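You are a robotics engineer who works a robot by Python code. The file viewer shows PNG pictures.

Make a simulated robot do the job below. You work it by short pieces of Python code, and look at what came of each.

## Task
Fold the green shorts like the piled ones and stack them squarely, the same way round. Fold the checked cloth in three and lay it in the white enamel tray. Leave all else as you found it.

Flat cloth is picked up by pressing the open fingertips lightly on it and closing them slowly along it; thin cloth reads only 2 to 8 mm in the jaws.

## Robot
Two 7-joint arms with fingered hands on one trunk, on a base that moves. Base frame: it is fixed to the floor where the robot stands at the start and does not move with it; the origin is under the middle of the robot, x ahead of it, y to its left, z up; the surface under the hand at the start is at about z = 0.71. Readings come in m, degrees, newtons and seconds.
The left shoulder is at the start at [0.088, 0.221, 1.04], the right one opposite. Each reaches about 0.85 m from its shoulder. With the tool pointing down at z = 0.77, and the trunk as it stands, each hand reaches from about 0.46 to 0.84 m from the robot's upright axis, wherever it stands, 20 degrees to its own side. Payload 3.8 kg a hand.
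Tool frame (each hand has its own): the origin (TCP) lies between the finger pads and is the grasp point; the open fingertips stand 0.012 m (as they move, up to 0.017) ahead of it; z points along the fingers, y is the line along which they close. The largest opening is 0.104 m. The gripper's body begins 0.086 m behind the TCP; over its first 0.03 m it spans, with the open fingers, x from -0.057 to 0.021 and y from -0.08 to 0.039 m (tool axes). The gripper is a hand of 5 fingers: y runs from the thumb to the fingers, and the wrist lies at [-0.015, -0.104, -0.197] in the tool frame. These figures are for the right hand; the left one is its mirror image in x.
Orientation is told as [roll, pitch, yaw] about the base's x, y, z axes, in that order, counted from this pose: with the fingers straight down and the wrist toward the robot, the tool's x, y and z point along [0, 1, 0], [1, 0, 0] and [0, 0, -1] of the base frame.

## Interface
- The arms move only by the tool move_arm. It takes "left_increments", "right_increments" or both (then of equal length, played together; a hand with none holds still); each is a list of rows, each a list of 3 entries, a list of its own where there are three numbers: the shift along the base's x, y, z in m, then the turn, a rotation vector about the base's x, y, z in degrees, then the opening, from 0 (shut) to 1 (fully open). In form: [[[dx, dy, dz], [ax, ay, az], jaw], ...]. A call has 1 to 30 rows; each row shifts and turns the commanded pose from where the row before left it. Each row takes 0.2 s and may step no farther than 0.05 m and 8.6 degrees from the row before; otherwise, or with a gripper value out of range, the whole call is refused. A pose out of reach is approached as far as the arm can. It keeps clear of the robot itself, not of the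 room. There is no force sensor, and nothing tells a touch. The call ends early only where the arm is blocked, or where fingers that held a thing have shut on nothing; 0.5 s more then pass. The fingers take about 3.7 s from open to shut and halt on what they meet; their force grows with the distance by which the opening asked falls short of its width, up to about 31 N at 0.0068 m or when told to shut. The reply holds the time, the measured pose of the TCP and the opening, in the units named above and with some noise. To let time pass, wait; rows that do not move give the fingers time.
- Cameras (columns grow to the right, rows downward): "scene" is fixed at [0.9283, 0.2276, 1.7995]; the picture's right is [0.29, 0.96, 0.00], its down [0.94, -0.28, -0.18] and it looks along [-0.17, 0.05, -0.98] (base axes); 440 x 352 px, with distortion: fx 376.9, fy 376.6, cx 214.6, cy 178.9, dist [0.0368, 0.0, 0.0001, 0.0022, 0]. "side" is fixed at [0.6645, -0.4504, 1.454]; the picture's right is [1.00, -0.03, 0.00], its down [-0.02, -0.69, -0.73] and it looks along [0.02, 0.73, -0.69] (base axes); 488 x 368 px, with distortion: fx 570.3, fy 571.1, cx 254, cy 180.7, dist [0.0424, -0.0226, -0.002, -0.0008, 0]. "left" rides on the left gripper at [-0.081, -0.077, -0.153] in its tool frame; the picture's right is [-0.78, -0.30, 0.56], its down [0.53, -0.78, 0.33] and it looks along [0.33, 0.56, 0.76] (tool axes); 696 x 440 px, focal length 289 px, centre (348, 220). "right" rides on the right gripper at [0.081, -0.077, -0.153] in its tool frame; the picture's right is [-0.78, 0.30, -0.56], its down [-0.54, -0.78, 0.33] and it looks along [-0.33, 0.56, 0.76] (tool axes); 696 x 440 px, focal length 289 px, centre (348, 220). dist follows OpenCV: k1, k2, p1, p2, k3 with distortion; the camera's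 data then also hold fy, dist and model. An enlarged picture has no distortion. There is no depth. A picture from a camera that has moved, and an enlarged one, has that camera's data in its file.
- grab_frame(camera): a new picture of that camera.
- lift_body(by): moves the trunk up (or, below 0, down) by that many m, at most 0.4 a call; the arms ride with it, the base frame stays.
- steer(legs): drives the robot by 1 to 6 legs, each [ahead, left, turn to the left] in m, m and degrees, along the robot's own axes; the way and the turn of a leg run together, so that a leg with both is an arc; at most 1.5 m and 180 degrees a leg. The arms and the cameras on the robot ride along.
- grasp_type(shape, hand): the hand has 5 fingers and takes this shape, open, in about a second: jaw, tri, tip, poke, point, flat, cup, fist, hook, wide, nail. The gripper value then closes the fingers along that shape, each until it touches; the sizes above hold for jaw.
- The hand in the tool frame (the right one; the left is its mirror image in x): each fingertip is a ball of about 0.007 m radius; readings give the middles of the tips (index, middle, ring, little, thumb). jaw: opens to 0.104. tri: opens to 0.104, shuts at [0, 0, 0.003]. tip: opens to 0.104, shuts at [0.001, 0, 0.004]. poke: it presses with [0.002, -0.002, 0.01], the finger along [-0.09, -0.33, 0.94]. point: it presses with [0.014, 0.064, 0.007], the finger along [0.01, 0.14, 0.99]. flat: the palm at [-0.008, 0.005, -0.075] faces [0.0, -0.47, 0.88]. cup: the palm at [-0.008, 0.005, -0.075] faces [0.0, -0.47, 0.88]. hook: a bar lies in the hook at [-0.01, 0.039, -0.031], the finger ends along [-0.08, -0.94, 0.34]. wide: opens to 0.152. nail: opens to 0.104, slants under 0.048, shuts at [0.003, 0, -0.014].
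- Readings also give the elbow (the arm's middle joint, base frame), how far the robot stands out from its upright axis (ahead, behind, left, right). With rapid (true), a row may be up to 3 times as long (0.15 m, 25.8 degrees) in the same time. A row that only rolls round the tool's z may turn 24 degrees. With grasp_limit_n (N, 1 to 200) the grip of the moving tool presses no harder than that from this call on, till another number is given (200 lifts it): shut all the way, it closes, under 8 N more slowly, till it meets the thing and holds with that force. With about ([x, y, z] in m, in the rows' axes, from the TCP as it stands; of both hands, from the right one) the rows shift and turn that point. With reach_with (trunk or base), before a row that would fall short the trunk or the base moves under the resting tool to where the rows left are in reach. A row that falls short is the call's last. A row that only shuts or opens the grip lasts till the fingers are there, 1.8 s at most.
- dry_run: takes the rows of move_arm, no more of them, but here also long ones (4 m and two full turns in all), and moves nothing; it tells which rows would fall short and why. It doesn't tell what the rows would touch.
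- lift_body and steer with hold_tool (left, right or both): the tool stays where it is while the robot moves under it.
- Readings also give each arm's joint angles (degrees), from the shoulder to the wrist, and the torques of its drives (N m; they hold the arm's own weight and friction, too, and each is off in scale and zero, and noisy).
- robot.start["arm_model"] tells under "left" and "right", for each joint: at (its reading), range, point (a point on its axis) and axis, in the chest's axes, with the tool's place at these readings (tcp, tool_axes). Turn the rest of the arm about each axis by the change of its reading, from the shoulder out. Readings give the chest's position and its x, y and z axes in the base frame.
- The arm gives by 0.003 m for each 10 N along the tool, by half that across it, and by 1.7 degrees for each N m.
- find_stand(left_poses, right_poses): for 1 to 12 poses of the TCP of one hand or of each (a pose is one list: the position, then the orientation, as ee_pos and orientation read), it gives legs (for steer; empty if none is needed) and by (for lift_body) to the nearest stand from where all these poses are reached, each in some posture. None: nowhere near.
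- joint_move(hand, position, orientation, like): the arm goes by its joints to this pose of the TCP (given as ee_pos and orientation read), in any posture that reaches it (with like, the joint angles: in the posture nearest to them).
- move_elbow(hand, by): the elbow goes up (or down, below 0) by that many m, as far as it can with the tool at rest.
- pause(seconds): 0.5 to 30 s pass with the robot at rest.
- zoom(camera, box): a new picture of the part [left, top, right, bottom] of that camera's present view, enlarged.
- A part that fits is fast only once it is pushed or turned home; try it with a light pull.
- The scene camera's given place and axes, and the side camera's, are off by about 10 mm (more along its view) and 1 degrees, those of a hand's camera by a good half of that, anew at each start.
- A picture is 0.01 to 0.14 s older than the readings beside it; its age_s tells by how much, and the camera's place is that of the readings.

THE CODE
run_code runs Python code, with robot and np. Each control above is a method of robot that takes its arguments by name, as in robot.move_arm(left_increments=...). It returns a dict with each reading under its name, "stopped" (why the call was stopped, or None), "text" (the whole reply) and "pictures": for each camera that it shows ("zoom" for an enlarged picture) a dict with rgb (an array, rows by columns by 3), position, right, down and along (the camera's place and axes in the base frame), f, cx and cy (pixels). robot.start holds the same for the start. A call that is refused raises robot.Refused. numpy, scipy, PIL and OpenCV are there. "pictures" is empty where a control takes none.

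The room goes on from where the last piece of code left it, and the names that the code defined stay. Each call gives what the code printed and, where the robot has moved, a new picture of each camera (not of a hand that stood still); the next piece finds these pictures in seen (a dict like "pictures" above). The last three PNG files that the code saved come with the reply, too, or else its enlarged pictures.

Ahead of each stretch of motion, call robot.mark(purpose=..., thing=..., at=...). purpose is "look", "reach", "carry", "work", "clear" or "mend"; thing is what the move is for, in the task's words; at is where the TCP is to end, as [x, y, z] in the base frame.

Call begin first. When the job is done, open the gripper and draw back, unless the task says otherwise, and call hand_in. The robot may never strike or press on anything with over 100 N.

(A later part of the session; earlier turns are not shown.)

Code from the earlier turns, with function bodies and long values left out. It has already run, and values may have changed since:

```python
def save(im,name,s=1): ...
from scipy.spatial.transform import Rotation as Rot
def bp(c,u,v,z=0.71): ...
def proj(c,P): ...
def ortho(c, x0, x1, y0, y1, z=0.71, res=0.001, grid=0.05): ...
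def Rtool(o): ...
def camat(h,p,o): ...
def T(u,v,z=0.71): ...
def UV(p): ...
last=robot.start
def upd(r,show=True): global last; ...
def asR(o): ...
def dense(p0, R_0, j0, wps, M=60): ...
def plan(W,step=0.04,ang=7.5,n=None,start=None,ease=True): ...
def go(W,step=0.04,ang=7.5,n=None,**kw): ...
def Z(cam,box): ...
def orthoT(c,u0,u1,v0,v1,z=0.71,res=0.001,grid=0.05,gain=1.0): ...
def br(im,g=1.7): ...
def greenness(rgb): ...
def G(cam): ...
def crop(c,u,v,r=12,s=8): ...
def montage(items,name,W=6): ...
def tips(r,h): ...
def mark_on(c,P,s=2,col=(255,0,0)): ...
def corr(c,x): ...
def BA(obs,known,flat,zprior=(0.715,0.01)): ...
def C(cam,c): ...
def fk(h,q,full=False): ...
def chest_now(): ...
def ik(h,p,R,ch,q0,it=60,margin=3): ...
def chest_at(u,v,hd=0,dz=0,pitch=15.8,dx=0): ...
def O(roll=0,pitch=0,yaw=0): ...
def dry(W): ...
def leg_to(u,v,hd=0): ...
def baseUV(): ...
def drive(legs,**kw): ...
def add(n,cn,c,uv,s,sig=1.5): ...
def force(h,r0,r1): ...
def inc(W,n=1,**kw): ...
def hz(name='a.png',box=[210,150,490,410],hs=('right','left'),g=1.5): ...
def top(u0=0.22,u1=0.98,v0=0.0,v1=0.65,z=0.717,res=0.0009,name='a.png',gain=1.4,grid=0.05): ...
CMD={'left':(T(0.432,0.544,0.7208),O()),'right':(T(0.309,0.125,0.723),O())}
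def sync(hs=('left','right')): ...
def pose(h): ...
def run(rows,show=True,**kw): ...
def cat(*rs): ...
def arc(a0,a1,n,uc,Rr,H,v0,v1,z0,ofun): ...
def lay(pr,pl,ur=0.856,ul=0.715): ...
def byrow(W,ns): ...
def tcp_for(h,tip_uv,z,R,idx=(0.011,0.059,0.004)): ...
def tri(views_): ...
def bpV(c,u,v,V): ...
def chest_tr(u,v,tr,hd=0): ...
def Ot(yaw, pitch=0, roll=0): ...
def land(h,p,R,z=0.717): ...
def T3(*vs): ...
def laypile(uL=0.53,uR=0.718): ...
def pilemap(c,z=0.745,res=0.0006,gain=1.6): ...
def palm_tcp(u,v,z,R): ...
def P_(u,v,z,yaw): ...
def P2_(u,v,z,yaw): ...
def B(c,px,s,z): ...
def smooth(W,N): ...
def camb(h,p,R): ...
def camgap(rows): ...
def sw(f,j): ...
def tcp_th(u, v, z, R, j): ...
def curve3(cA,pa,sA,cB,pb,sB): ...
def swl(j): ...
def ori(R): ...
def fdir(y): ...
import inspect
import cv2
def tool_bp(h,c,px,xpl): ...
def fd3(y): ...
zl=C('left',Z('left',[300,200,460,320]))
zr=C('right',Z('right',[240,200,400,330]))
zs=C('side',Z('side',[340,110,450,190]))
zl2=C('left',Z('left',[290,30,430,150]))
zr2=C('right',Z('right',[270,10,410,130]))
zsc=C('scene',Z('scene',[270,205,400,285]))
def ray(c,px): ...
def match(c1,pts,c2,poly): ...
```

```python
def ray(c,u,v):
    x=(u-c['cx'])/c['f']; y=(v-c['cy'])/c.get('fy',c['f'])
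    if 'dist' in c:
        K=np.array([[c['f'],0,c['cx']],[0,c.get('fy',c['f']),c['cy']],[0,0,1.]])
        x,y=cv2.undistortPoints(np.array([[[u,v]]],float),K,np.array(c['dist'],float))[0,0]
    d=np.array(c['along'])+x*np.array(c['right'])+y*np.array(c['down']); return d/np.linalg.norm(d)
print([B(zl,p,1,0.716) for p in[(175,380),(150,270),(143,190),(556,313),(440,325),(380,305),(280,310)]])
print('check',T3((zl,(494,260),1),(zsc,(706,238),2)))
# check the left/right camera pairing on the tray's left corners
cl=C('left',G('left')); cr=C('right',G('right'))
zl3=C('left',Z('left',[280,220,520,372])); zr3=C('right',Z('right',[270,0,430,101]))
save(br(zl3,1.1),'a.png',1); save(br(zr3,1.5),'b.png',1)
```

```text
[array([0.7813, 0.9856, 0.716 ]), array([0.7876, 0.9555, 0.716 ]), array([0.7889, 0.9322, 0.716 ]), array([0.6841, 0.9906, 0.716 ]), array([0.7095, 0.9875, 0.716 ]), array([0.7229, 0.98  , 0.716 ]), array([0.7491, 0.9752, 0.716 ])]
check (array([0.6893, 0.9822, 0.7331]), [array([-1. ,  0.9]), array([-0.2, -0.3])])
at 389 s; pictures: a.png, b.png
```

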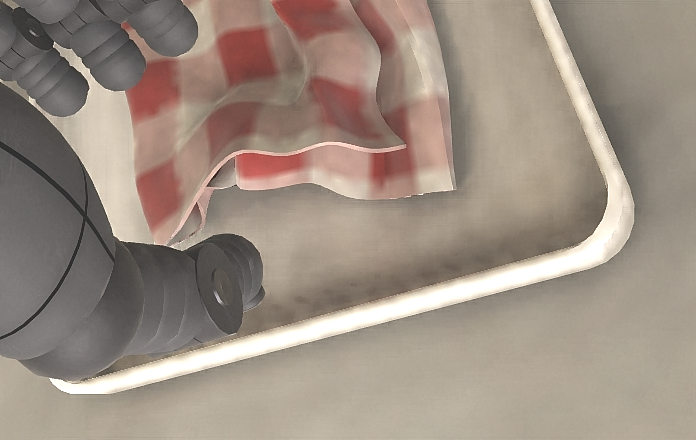

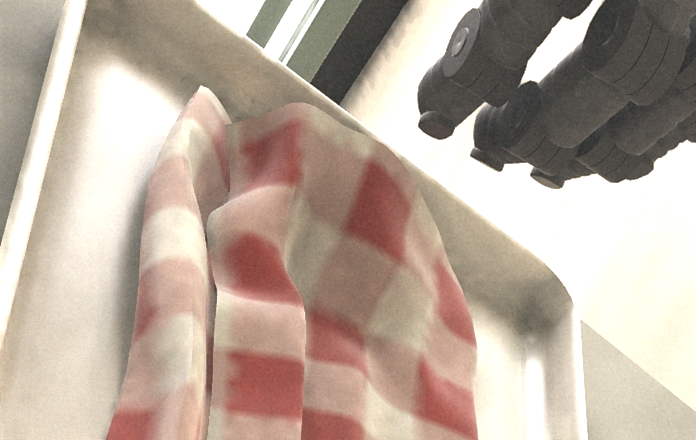

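```python
r0=last
def anch(u,v,z,yaw,j): return T(u,v,z)-0.052*j*fd3(yaw)
RL,RR=Ot(-76,0.5),Ot(78,0.5)
robot.mark(purpose='reach',thing='checked cloth',at=anch(0.741,0.929,0.7285,-76,0.1).tolist())
W={'left':[(anch(0.739,0.935,0.777,-76,0.15),RL,0.15),(anch(0.741,0.929,0.752,-76,0.1),RL,0.1),(anch(0.741,0.929,0.7285,-76,0.1),RL,0.1)],
   'right':[(anch(0.752,0.737,0.781,78,0.15),RR,0.15),(anch(0.754,0.743,0.756,78,0.1),RR,0.1),(anch(0.754,0.743,0.733,78,0.1),RR,0.1)]}
rows=byrow(W,[6,3,4]); d=robot.dry_run(**rows)['text']; print(d[:100],camgap(rows).min())
if 'every row' in d:
    r=run(rows)
    for h in('left','right'): print(h,force(h,r0,r)[0].round(1), [UV(t).round(4) for t in tips(r,h)])
    save(br(Z('left',[230,130,490,380]),1.1),'c.png',1)
    save(br(Z('right',[210,130,470,380]),1.5),'d.png',1)
```

```text
every row is in reach
left fingertips at the last pose, as now bent (base frame): [[1.015, 0.581, 0. 0.324
t 392.2 stopped None base [0.3007, 0.7666, -20.9] chest [0.3802, 0.7383, 0.9679] [-0.062, 0.395]
  left [1.0249, 0.6103, 0.7246] UV [0.7414 0.9345 0.7246] [-0.2, 0.6, -96.7] 0.0105 [93.0, 13.1, -37.2, 41.4, 72.2, -84.7, -60.6]
  right [0.9674, 0.4231, 0.7302] UV [0.7541 0.7391 0.7302] [0.1, 0.6, 57.3] 0.011 [101.0, 2.1, -28.0, 21.2, 62.3, -84.1, -70.3]
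left [ 0.1  0.6 -0.5] [array([0.7385, 0.9212, 0.7207]), array([0.7554, 0.9257, 0.7201]), array([0.7711, 0.9286, 0.7252]), array([0.787 , 0.9302, 0.7361]), array([0.7383, 0.9474, 0.7219])]
right [-0.3  0.   1.1] [array([0.7505, 0.7517, 0.7265]), array([0.7671, 0.7481, 0.7258]), array([0.7839, 0.7455, 0.7297]), array([0.7997, 0.7449, 0.7417]), array([0.7516, 0.7261, 0.7269])]
at 392 s; pictures: scene, right, left, side, c.png, d.png
```

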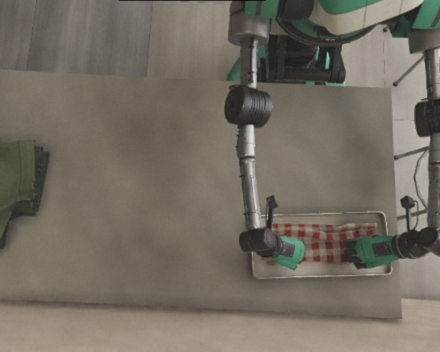

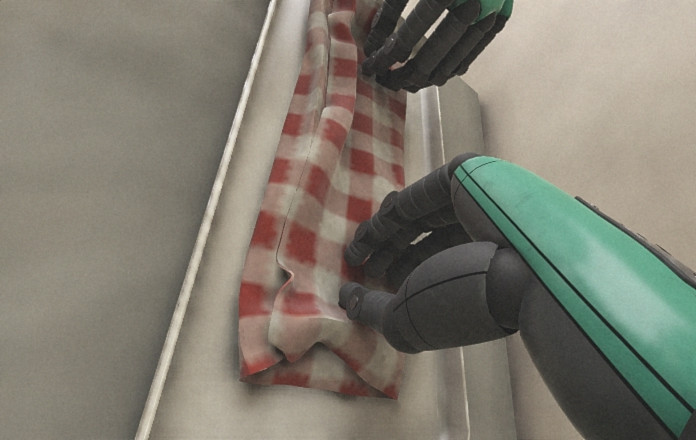

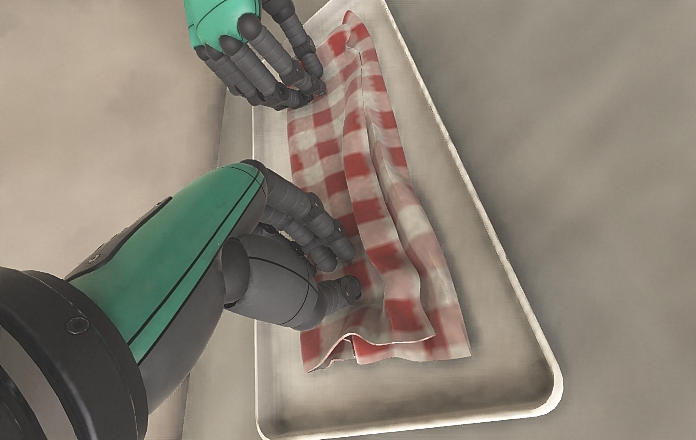

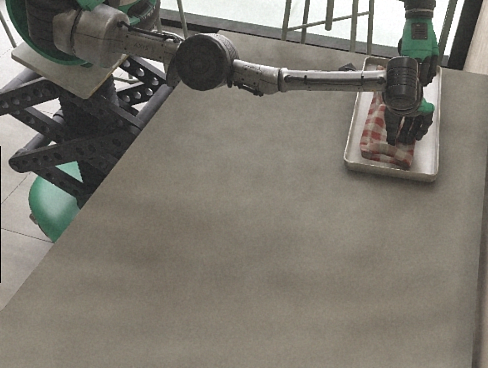

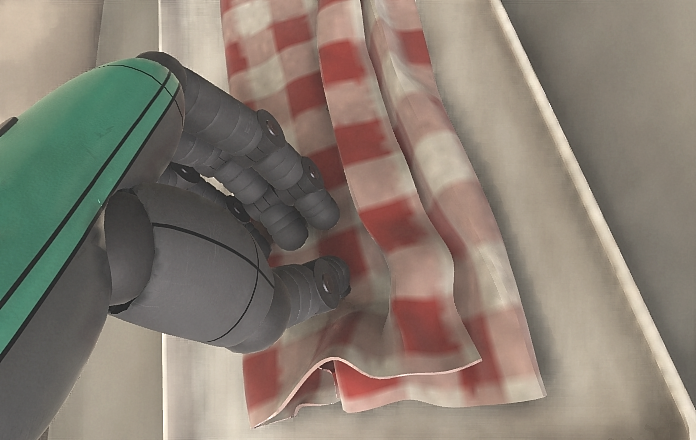

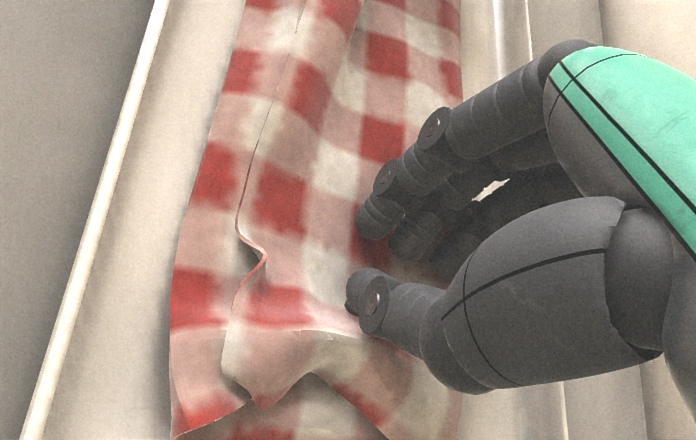

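```python
robot.mark(purpose='work',thing='checked cloth',at=anch(0.741,0.929,0.7252,-76,0.48).tolist())
W={'left':[(anch(0.741,0.929,0.7252,-76,0.1),RL,0.1)],'right':[(anch(0.754,0.743,0.7325,78,0.1),RR,0.1)]}
r1=last; r=run(byrow(W,[2]))
for h in('left','right'): print(h,force(h,r1,r)[0].round(1), [UV(t).round(4) for t in tips(r,h)], (np.array(r[h+'_ee_pos'])-CMD[h][0]).round(4))
save(br(Z('left',[230,130,490,380]),1.1),'c.png',1)
```

```text
t 393.1 stopped None base [0.3008, 0.7666, -20.9] chest [0.3798, 0.7384, 0.968] [-0.062, 0.395]
  left [1.0241, 0.6101, 0.7241] UV [0.7407 0.934  0.7241] [-0.1, 0.5, -96.7] 0.01 [92.8, 13.2, -37.1, 41.6, 72.1, -84.5, -60.5]
  right [0.967, 0.4232, 0.7301] UV [0.7537 0.739  0.7301] [0.1, 0.6, 57.3] 0.011 [101.0, 2.0, -28.0, 21.0, 62.3, -84.1, -70.4]
left [ 0.7 -0.8  3.4] [array([0.7378, 0.9207, 0.7202]), array([0.7548, 0.9252, 0.7197]), array([0.7704, 0.9282, 0.7247]), array([0.7863, 0.9298, 0.7357]), array([0.7376, 0.947 , 0.7214])] [ 0.0009 -0.0004 -0.0011]
right [ 0.8 -0.4 -0.3] [array([0.7501, 0.7517, 0.7264]), array([0.7667, 0.7481, 0.7257]), array([0.7835, 0.7455, 0.7296]), array([0.7993, 0.7448, 0.7416]), array([0.7512, 0.726 , 0.7268])] [ 0.0011  0.0007 -0.0024]
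at 393 s; pictures: scene, side, c.png
```

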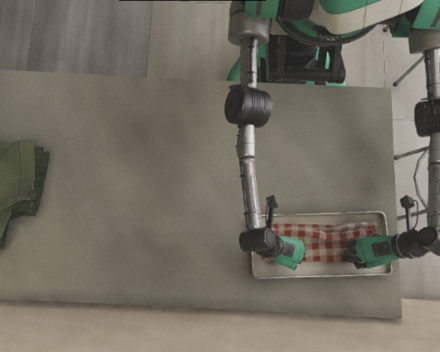

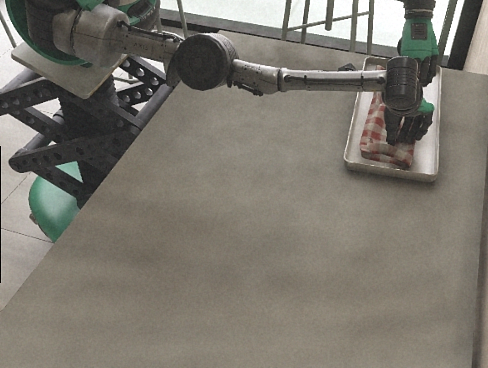

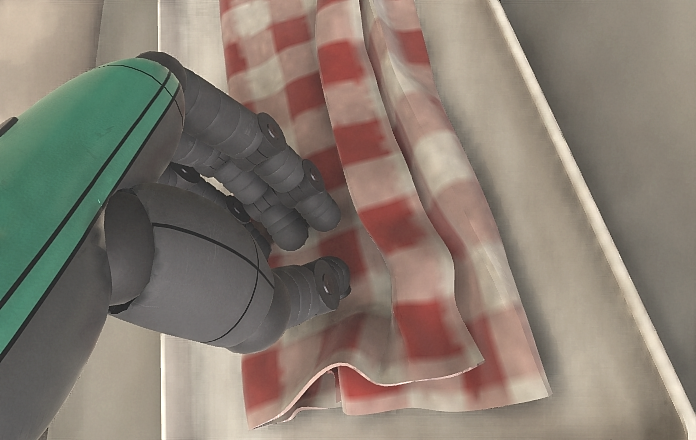

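```python
RL2,RR2=Ot(-76,0.0),Ot(78,0.0)
W={'left':[(anch(0.741,0.929,0.7252,-76,0.47),RL2,0.47)]*2,'right':[(anch(0.754,0.743,0.732,78,0.47),RR2,0.47)]*2}
r1=last; rows=byrow(W,[9,4]); r=run(rows)
for h in('left','right'): print(h,force(h,r1,r)[0].round(1), [UV(t).round(4) for t in tips(r,h)], (np.array(r[h+'_ee_pos'])-CMD[h][0]).round(4))
zz=top(0.58,0.92,0.56,1.08,z=0.72,res=0.0006,name='a.png',gain=1.2)
save(br(Z('left',[230,130,490,380]),1.1),'c.png',1)
save(br(Z('right',[210,130,470,380]),1.5),'d.png',1)
```

```text
t 396.2 stopped None base [0.3007, 0.7666, -20.9] chest [0.3794, 0.7384, 0.9681] [-0.062, 0.395]
  left [1.0267, 0.6289, 0.7241] UV [0.7365 0.9525 0.7241] [0.0, -0.3, -96.7] 0.026 [90.9, 16.0, -35.8, 44.8, 73.1, -85.6, -61.0]
  right [0.9562, 0.4065, 0.7296] UV [0.7495 0.7196 0.7296] [0.1, 0.0, 57.3] 0.0302 [97.3, 5.7, -27.1, 28.6, 62.8, -86.5, -69.0]
left [-0.5 -2.   0.1] [array([0.7368, 0.9319, 0.7212]), array([0.7524, 0.9337, 0.7209]), array([0.7667, 0.9415, 0.7239]), array([0.7836, 0.9431, 0.7361]), array([0.7335, 0.9644, 0.7231])] [ 0.0012 -0.0007 -0.0011]
right [-0.2  0.8  1.8] [array([0.7468, 0.7377, 0.7271]), array([0.7658, 0.7414, 0.7261]), array([0.7799, 0.732 , 0.7294]), array([0.7955, 0.7306, 0.7412]), array([0.7448, 0.7051, 0.7291])] [ 0.0007  0.0002 -0.0024]
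at 396 s; pictures: scene, right, left, side, a.png, c.png, d.png
```

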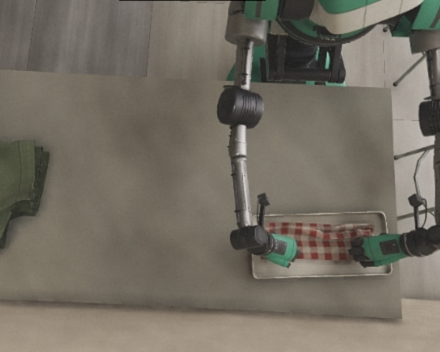

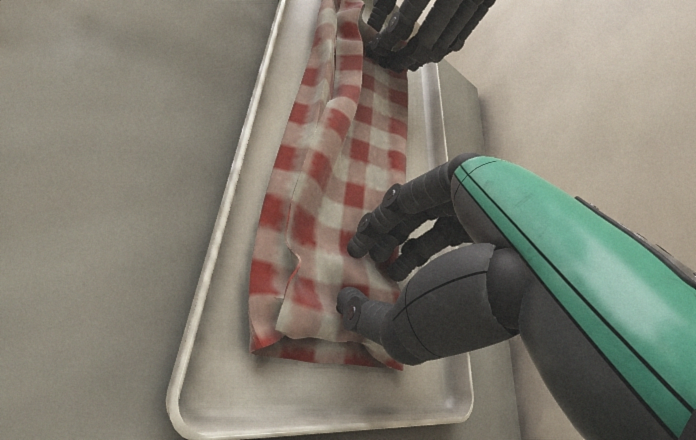

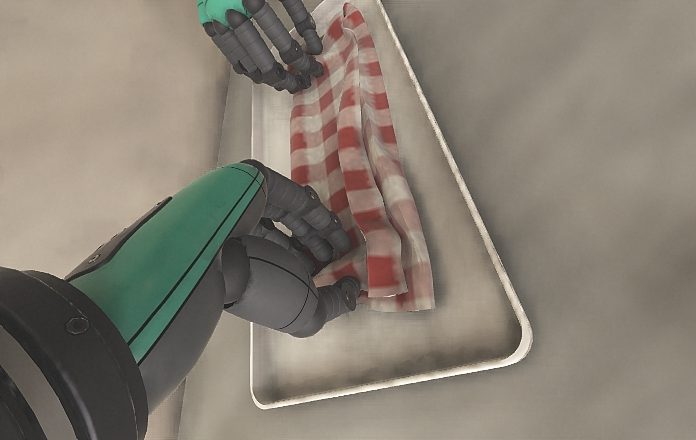

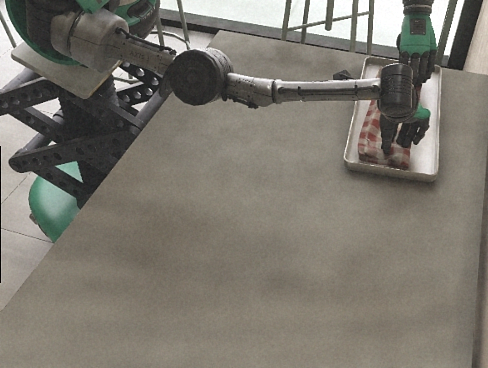

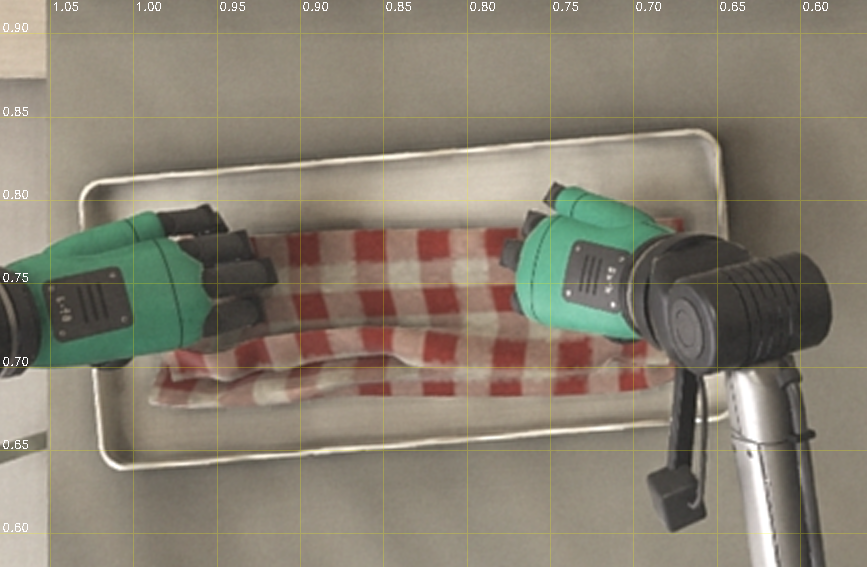

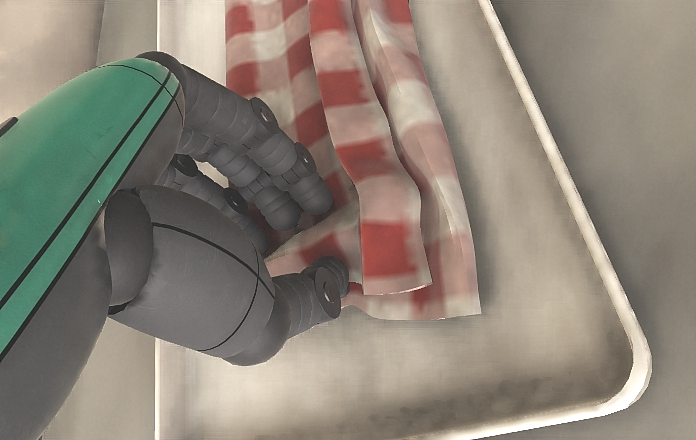

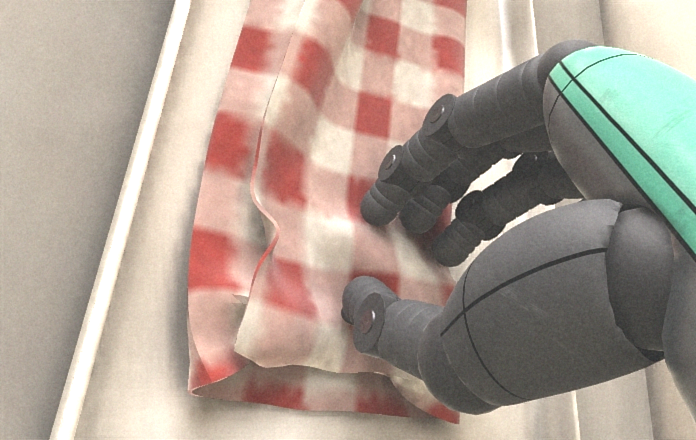

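```python
pL,pR=CMD['left'][0].copy(),CMD['right'][0].copy()
up=lambda z:np.array([0,0,z])
robot.mark(purpose='clear',thing='checked cloth',at=(pL+up(0.06)).tolist())
W={'left':[(pL+up(0.002),RL2,0.28),(pL+up(0.012),RL2,0.28),(pL+up(0.06),RL2,0.32)],'right':[(pR+up(0.001),RR2,0.31),(pR+up(0.011),RR2,0.31),(pR+up(0.06),RR2,0.35)]}
rows=byrow(W,[3,2,3]); r=run(rows)
zz=top(0.58,0.92,0.56,1.08,z=0.72,res=0.0006,name='a.png',gain=1.2)
save(br(Z('left',[230,30,500,380]),1.1),'c.png',1)
save(br(Z('right',[190,0,470,380]),1.5),'d.png',1)
```

```text
t 399.4 stopped None base [0.3007, 0.7666, -20.9] chest [0.3805, 0.7383, 0.9677] [-0.062, 0.395]
  left [1.0273, 0.6293, 0.7816] UV [0.7369 0.9531 0.7816] [-0.2, 0.0, -96.7] 0.0325 [97.0, 16.5, -37.4, 44.9, 75.5, -89.6, -57.4]
  right [0.9561, 0.4064, 0.7887] UV [0.7495 0.7194 0.7887] [0.1, 0.1, 57.3] 0.035 [102.5, 5.7, -26.3, 29.2, 62.6, -91.3, -65.5]
at 399 s; pictures: scene, right, left, side, a.png, c.png, d.png
```

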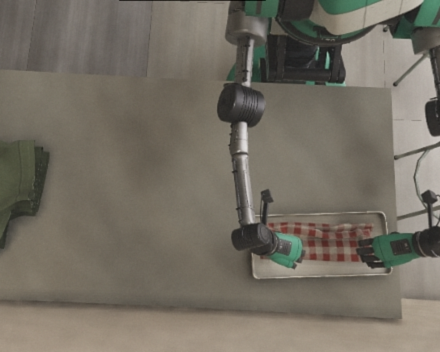

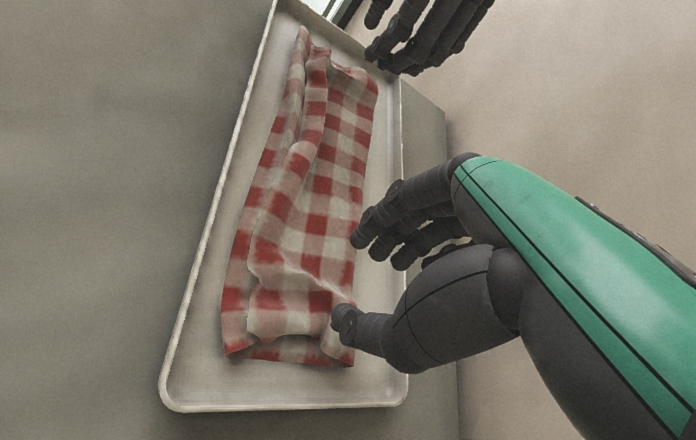

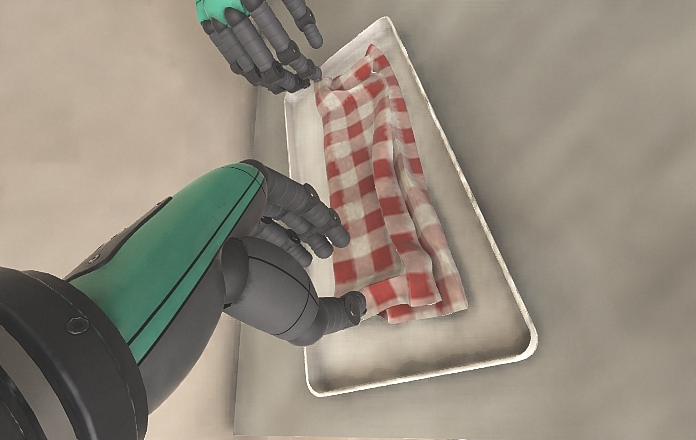

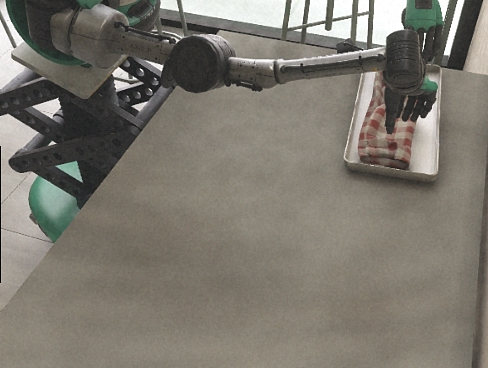

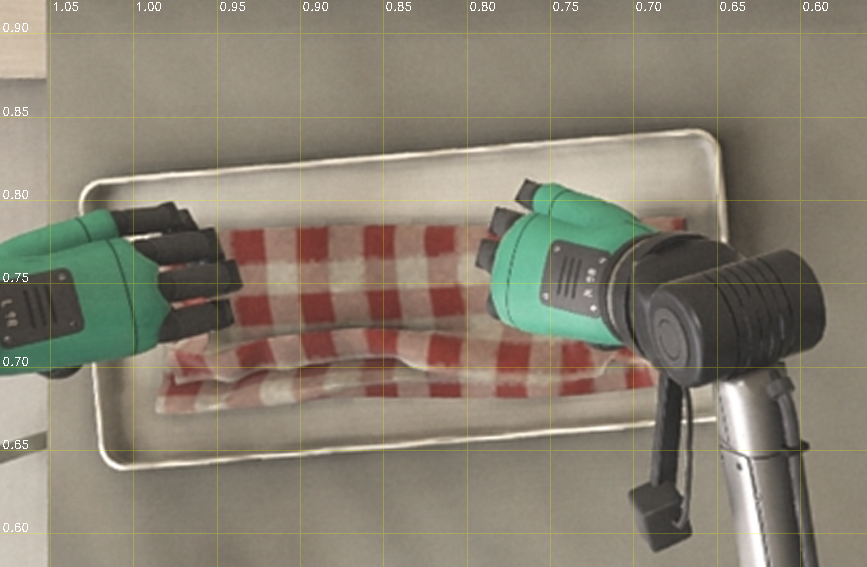

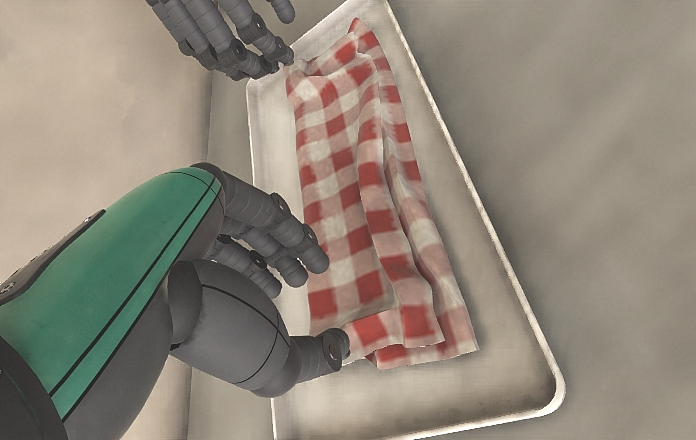

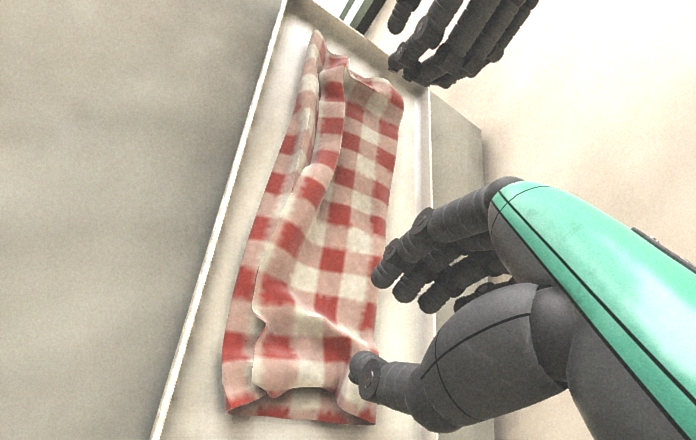

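```python
zl=C('left',Z('left',[310,220,490,340])); zr2=C('right',Z('right',[260,15,410,125])); zs=C('side',Z('side',[340,110,450,190]))
save(br(zl,1.15),'a.png',1); save(br(zr2,1.6),'b.png',1); save(br(zs,1.3),'c.png',2)
```

```text
at 399 s; pictures: a.png, b.png, c.png
```

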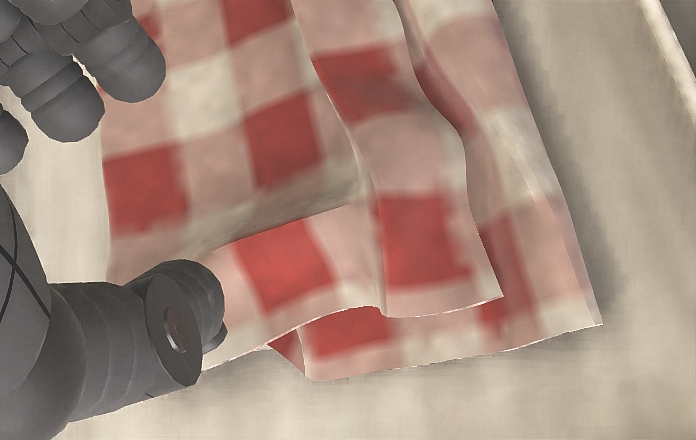

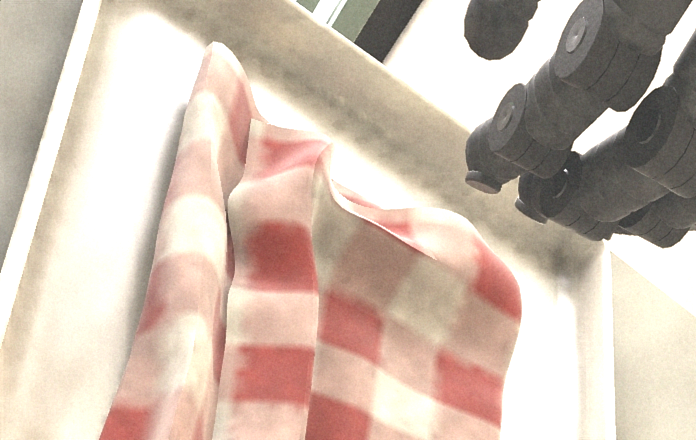

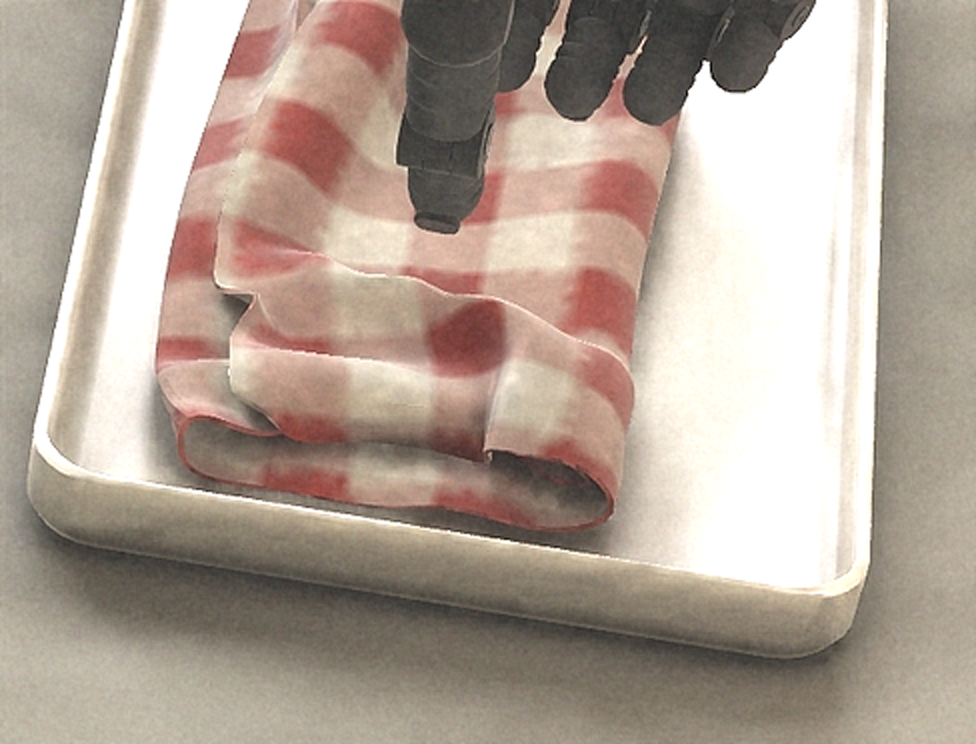

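```python
zl2=C('left',Z('left',[295,35,435,145])); zr=C('right',Z('right',[205,220,385,380]))
save(br(zl2,1.15),'a.png',1); save(br(zr,1.6),'b.png',1)
```

```text
at 399 s; pictures: a.png, b.png
```

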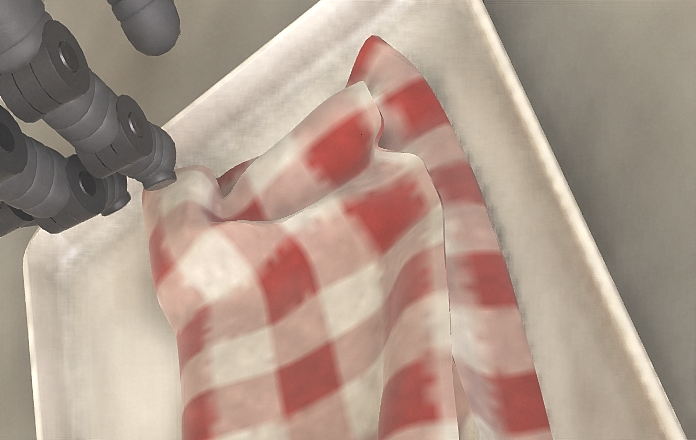

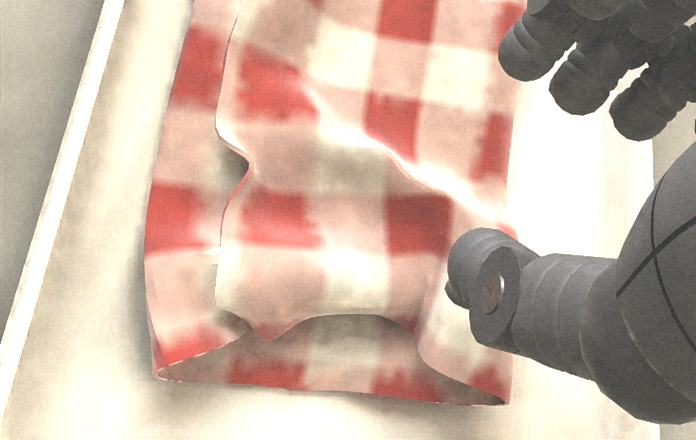

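```python
print('L flap corner',T3((zl,(503,296),1),(zr2,(252,120),1)))
print('L near corner',T3((zl,(602,323),1),(zr2,(214,42),1)))
print('L peak',T3((zl,(375,306),1),(zr2,(330,143),1)))
print('L ridge',T3((zl,(303,218),1),(zr2,(385,228),1)),T3((zl,(238,240),1),(zr2,(415,248),1)))
print('L flap ridge',T3((zl,(313,60),1),(zr2,(318,290),1)))
print('R ridge',T3((zr,(388,152),1),(zl2,(289,238),1)),T3((zr,(450,197),1),(zs,(503,302),2)),T3((zr,(385,192),1),(zs,(428,338),2)))
print('R kink',T3((zr,(250,162),1),(zl2,(380,148),1)))
print('R corner',T3((zr,(157,375),1),(zl2,(374,36),1)))
print('R far edge',T3((zr,(425,362),1),(zs,(490,450),2)))
cl=C('left',G('left')); cr=C('right',G('right'))
print('mid ridge',T3((cl,(374,158),1),(cr,(311,157),1)))
```

```text
L flap corner (array([0.693 , 0.9739, 0.7294]), [array([-3. ,  0.6]), array([-2.1, -0.8])])
L near corner (array([0.6762, 0.9826, 0.7358]), [array([-5.7,  1.2]), array([-3.6, -1.7])])
L peak (array([0.7138, 0.9726, 0.7383]), [array([ 2.9, -0.5]), array([1.9, 0.5])])
L ridge (array([0.73  , 0.9523, 0.7386]), [array([-16.6,   2.7]), array([-12.8,  -2.9])]) (array([0.7425, 0.9538, 0.739 ]), [array([-3.8,  0.6]), array([-3. , -0.5])])
L flap ridge (array([0.7194, 0.9189, 0.7371]), [array([-3.1,  0.7]), array([-2.8, -0.7])])
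R ridge (array([0.7413, 0.7305, 0.7307]), [array([-6.4, -0.9]), array([-5.8,  1.3])]) (array([0.7584, 0.7204, 0.7366]), [array([-9.9,  3.4]), array([ 5.7, -3.2])]) (array([0.7449, 0.7205, 0.7225]), [array([-11.8,   3.2]), array([ 6.9, -3.1])])
R kink (array([0.7076, 0.7183, 0.7302]), [array([0.3, 0.1]), array([ 0.4, -0.2])])
R corner (array([0.7019, 0.6694, 0.7287]), [array([5. , 0.5]), array([ 3.4, -1.6])])
R far edge (array([0.7632, 0.68  , 0.7282]), [array([-9.8,  3.1]), array([ 5.5, -2.5])])
mid ridge (array([0.7228, 0.8335, 0.7317]), [array([ 0.6, -0.2]), array([0.6, 0.1])])
at 399 s; pictures: none, as the robot has not moved
```

```python
ch=(np.array(last['chest position']),np.array(last['chest axes']).T)
goal={'left':(T(0.61,0.97,0.90),Ot(-50,-10)),'right':(T(0.61,0.66,0.90),Ot(50,-10))}
for h in goal:
    q=last[h+'_joint angles']; p0,R0_=CMD[h]
    for s in np.linspace(0.1,1,10):
        p=p0+(goal[h][0]-p0)*s; R=Rot.from_rotvec(Rot.from_matrix(goal[h][1]@R0_.T).as_rotvec()*s).as_matrix()@R0_
        q,e,el=ik(h,p,R,ch,q)
    print(h,q.round(),e,UV(el))
W={'left':[(T(0.70,0.957,0.84),Ot(-68,-3),0.62),(goal['left'][0],goal['left'][1],1.0)],'right':[(T(0.71,0.70,0.845),Ot(69,-3),0.64),(goal['right'][0],goal['right'][1],1.0)]}
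rows=smooth(W,13); print(robot.dry_run(**rows)['text'],camgap(rows))
```

```text
left [ 80.  40. -23. 106.  75. -89.  -5.] 2.27079607159303e-06 [0.3411 1.2221 0.8468]
right [  74.   26.   -9.  105.   65. -102.  -12.] 2.5229347271124583e-06 [0.3518 0.4769 0.8099]
every row is in reach
left fingertips at the last pose, as now bent (base frame): [[0.918, 0.666, 0.896], [0.935, 0.671, 0.897], [0.951, 0.677, 0.9], [0.965, 0.682, 0.913], [0.909, 0.712, 0.889]]
right fingertips at the last pose, as now bent (base frame): [[0.824, 0.418, 0.897], [0.833, 0.404, 0.897], [0.841, 0.39, 0.901], [0.849, 0.376, 0.913], [0.783, 0.389, 0.889]] [0.364 0.364 0.365 0.367 0.37  0.37  0.37  0.37  0.371 0.372 0.373 0.374 0.374]
at 399 s; pictures: scene, side
```

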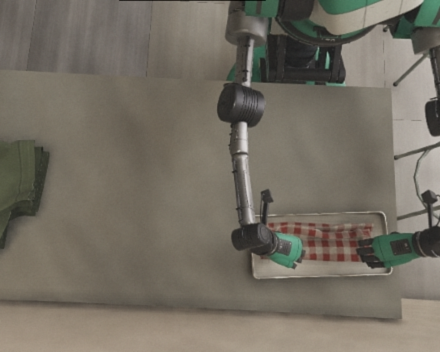

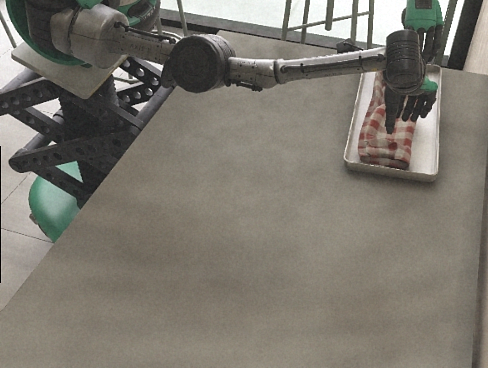

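```python
robot.mark(purpose='clear',thing='checked cloth',at=T(0.655,0.96,1.0).tolist())
W={'left':[(T(0.705,0.956,0.825),Ot(-75,-2),0.66),(T(0.655,0.96,0.85),Ot(-72,-4),1.0)],'right':[(T(0.718,0.712,0.83),Ot(77,-2),0.68),(T(0.67,0.70,0.853),Ot(74,-4),1.0)]}
rows=smooth(W,10); d=robot.dry_run(**rows)['text']; print(d[:60])
if 'every row' in d:
    r=run(rows); print(UV(r['left_elbow']),UV(r['right_elbow']))
    if not r['stopped']:
        r=robot.lift_body(by=0.15); upd(r); sync()
    zz=top(0.58,0.92,0.56,1.08,z=0.72,res=0.0006,name='a.png',gain=1.2)
    zz=top(0.38,0.92,-0.40,0.20,z=0.76,res=0.0007,name='b.png',gain=1.8)
    save(br(Z('side',[320,40,470,200]),1.2),'c.png',2)
```

```text
every row is in reach
left fingertips at the last pose, as n
t 401.9 stopped None base [0.3007, 0.7666, -20.9] chest [0.3807, 0.7381, 0.9672] [-0.062, 0.395]
  left [0.9549, 0.6647, 0.8466] UV [0.6566 0.9605 0.8466] [0.0, -4.0, -92.8] 0.098 [86.2, 29.4, -29.4, 80.8, 80.3, -94.9, -35.7]
  right [0.8753, 0.4165, 0.8492] UV [0.6704 0.7002 0.8492] [0.0, -3.9, 53.1] 0.097 [86.5, 19.4, -21.8, 74.3, 70.7, -100.9, -40.8]
[0.3771 1.1756 0.8561] [0.3901 0.5162 0.8511]
t 404.4 stopped None base [0.3008, 0.7666, -20.9] chest [0.3176, 0.7625, 1.1385] [-0.212, 0.245]
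  left [0.9558, 0.6642, 0.9947] UV [0.6576 0.9603 0.9947] [-0.3, -4.3, -92.7] 0.0963 [77.0, 18.1, -25.6, 57.5, 70.0, -93.7, -49.7]
  right [0.8761, 0.4169, 0.9971] UV [0.671  0.7008 0.9971] [0.4, -3.9, 53.2] 0.0965 [81.2, 10.8, -19.9, 46.7, 62.2, -95.7, -56.3]
at 406 s; pictures: scene, right, left, side, a.png, b.png, c.png
```

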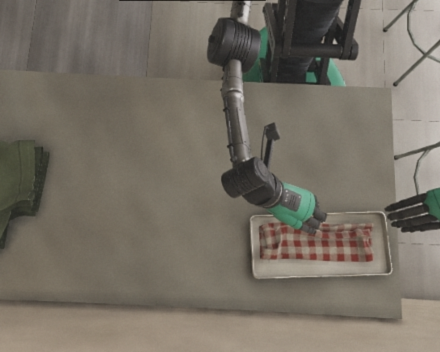

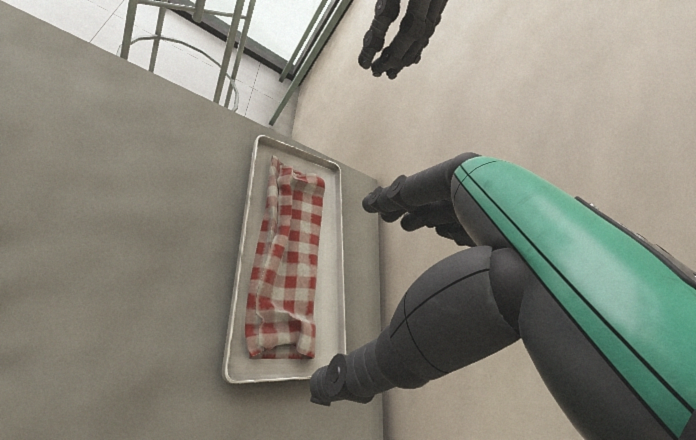

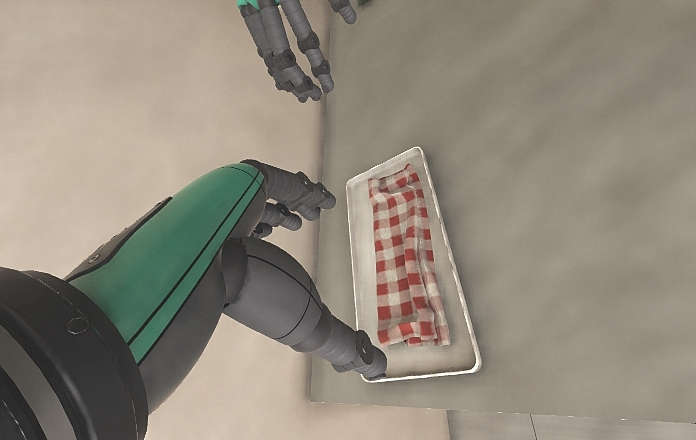

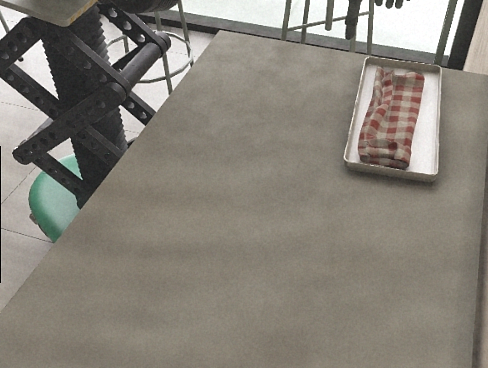

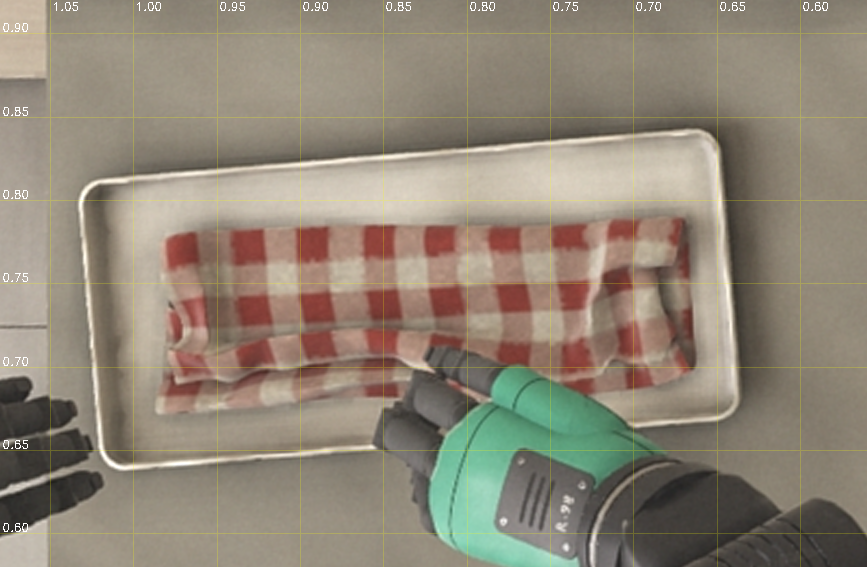

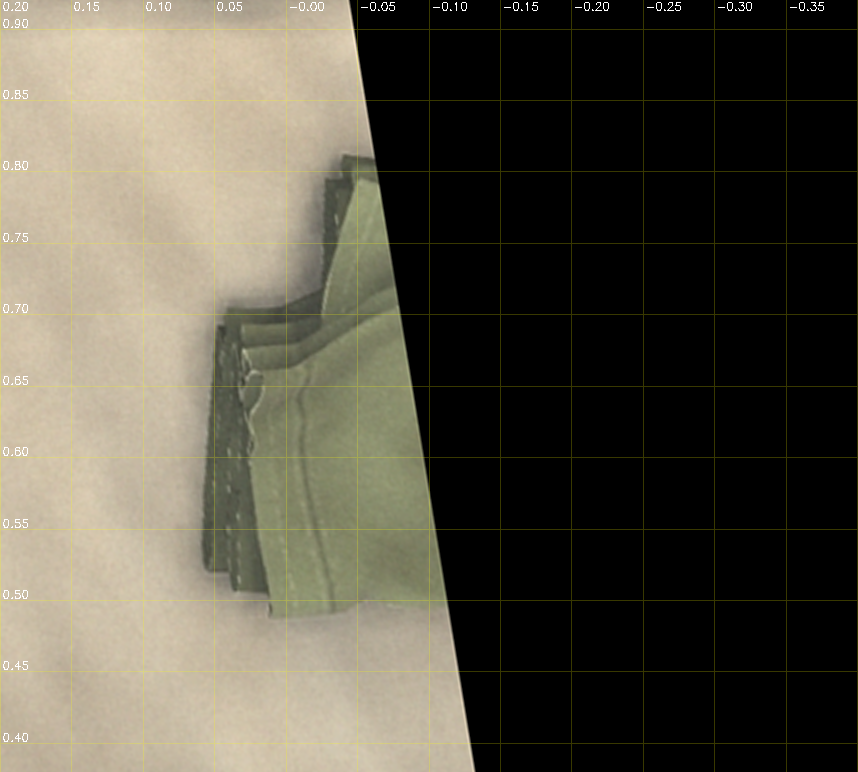

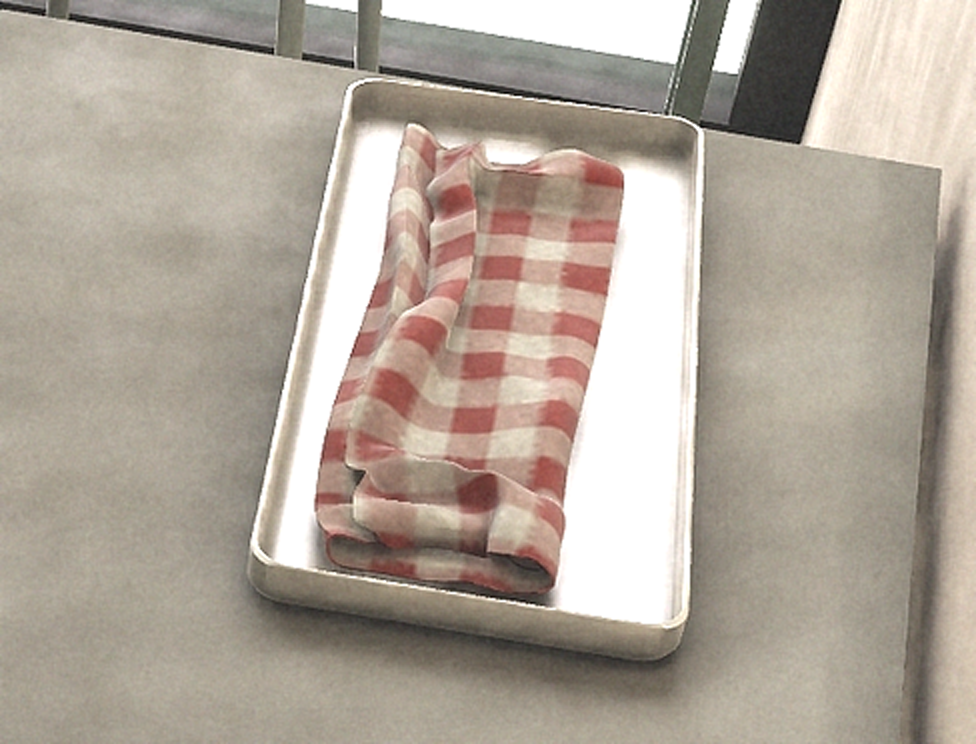

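```python
a=robot.start['pictures']['scene']['rgb']; b=G('scene')['rgb']
save(np.clip(np.hstack([a,b]).astype(float)*1.35,0,255).astype(np.uint8),'a.png',2)
a=robot.start['pictures']['side']['rgb']; b=G('side')['rgb']
save(np.hstack([a,b]),'b.png',1)
```

```text
at 409 s; pictures: a.png, b.png
```

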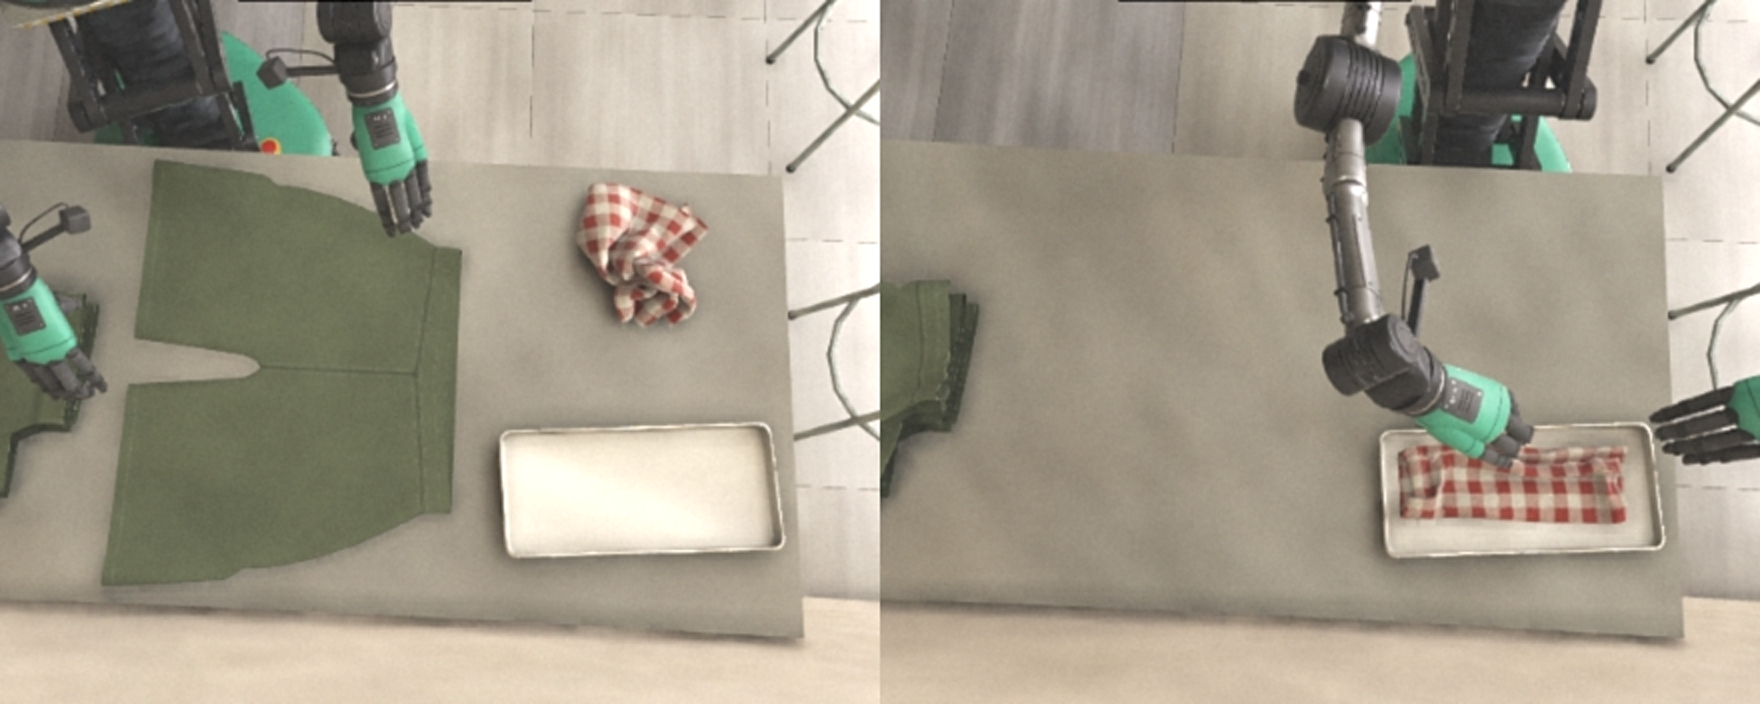

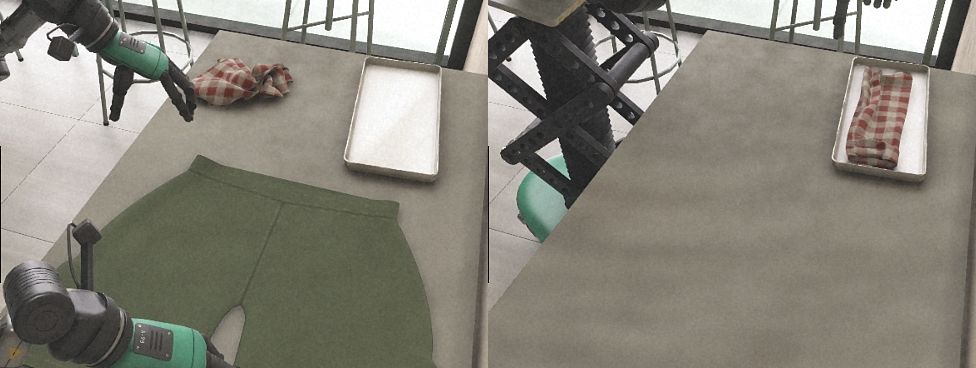

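Request:
hand_in()

```text
Handed in.
```

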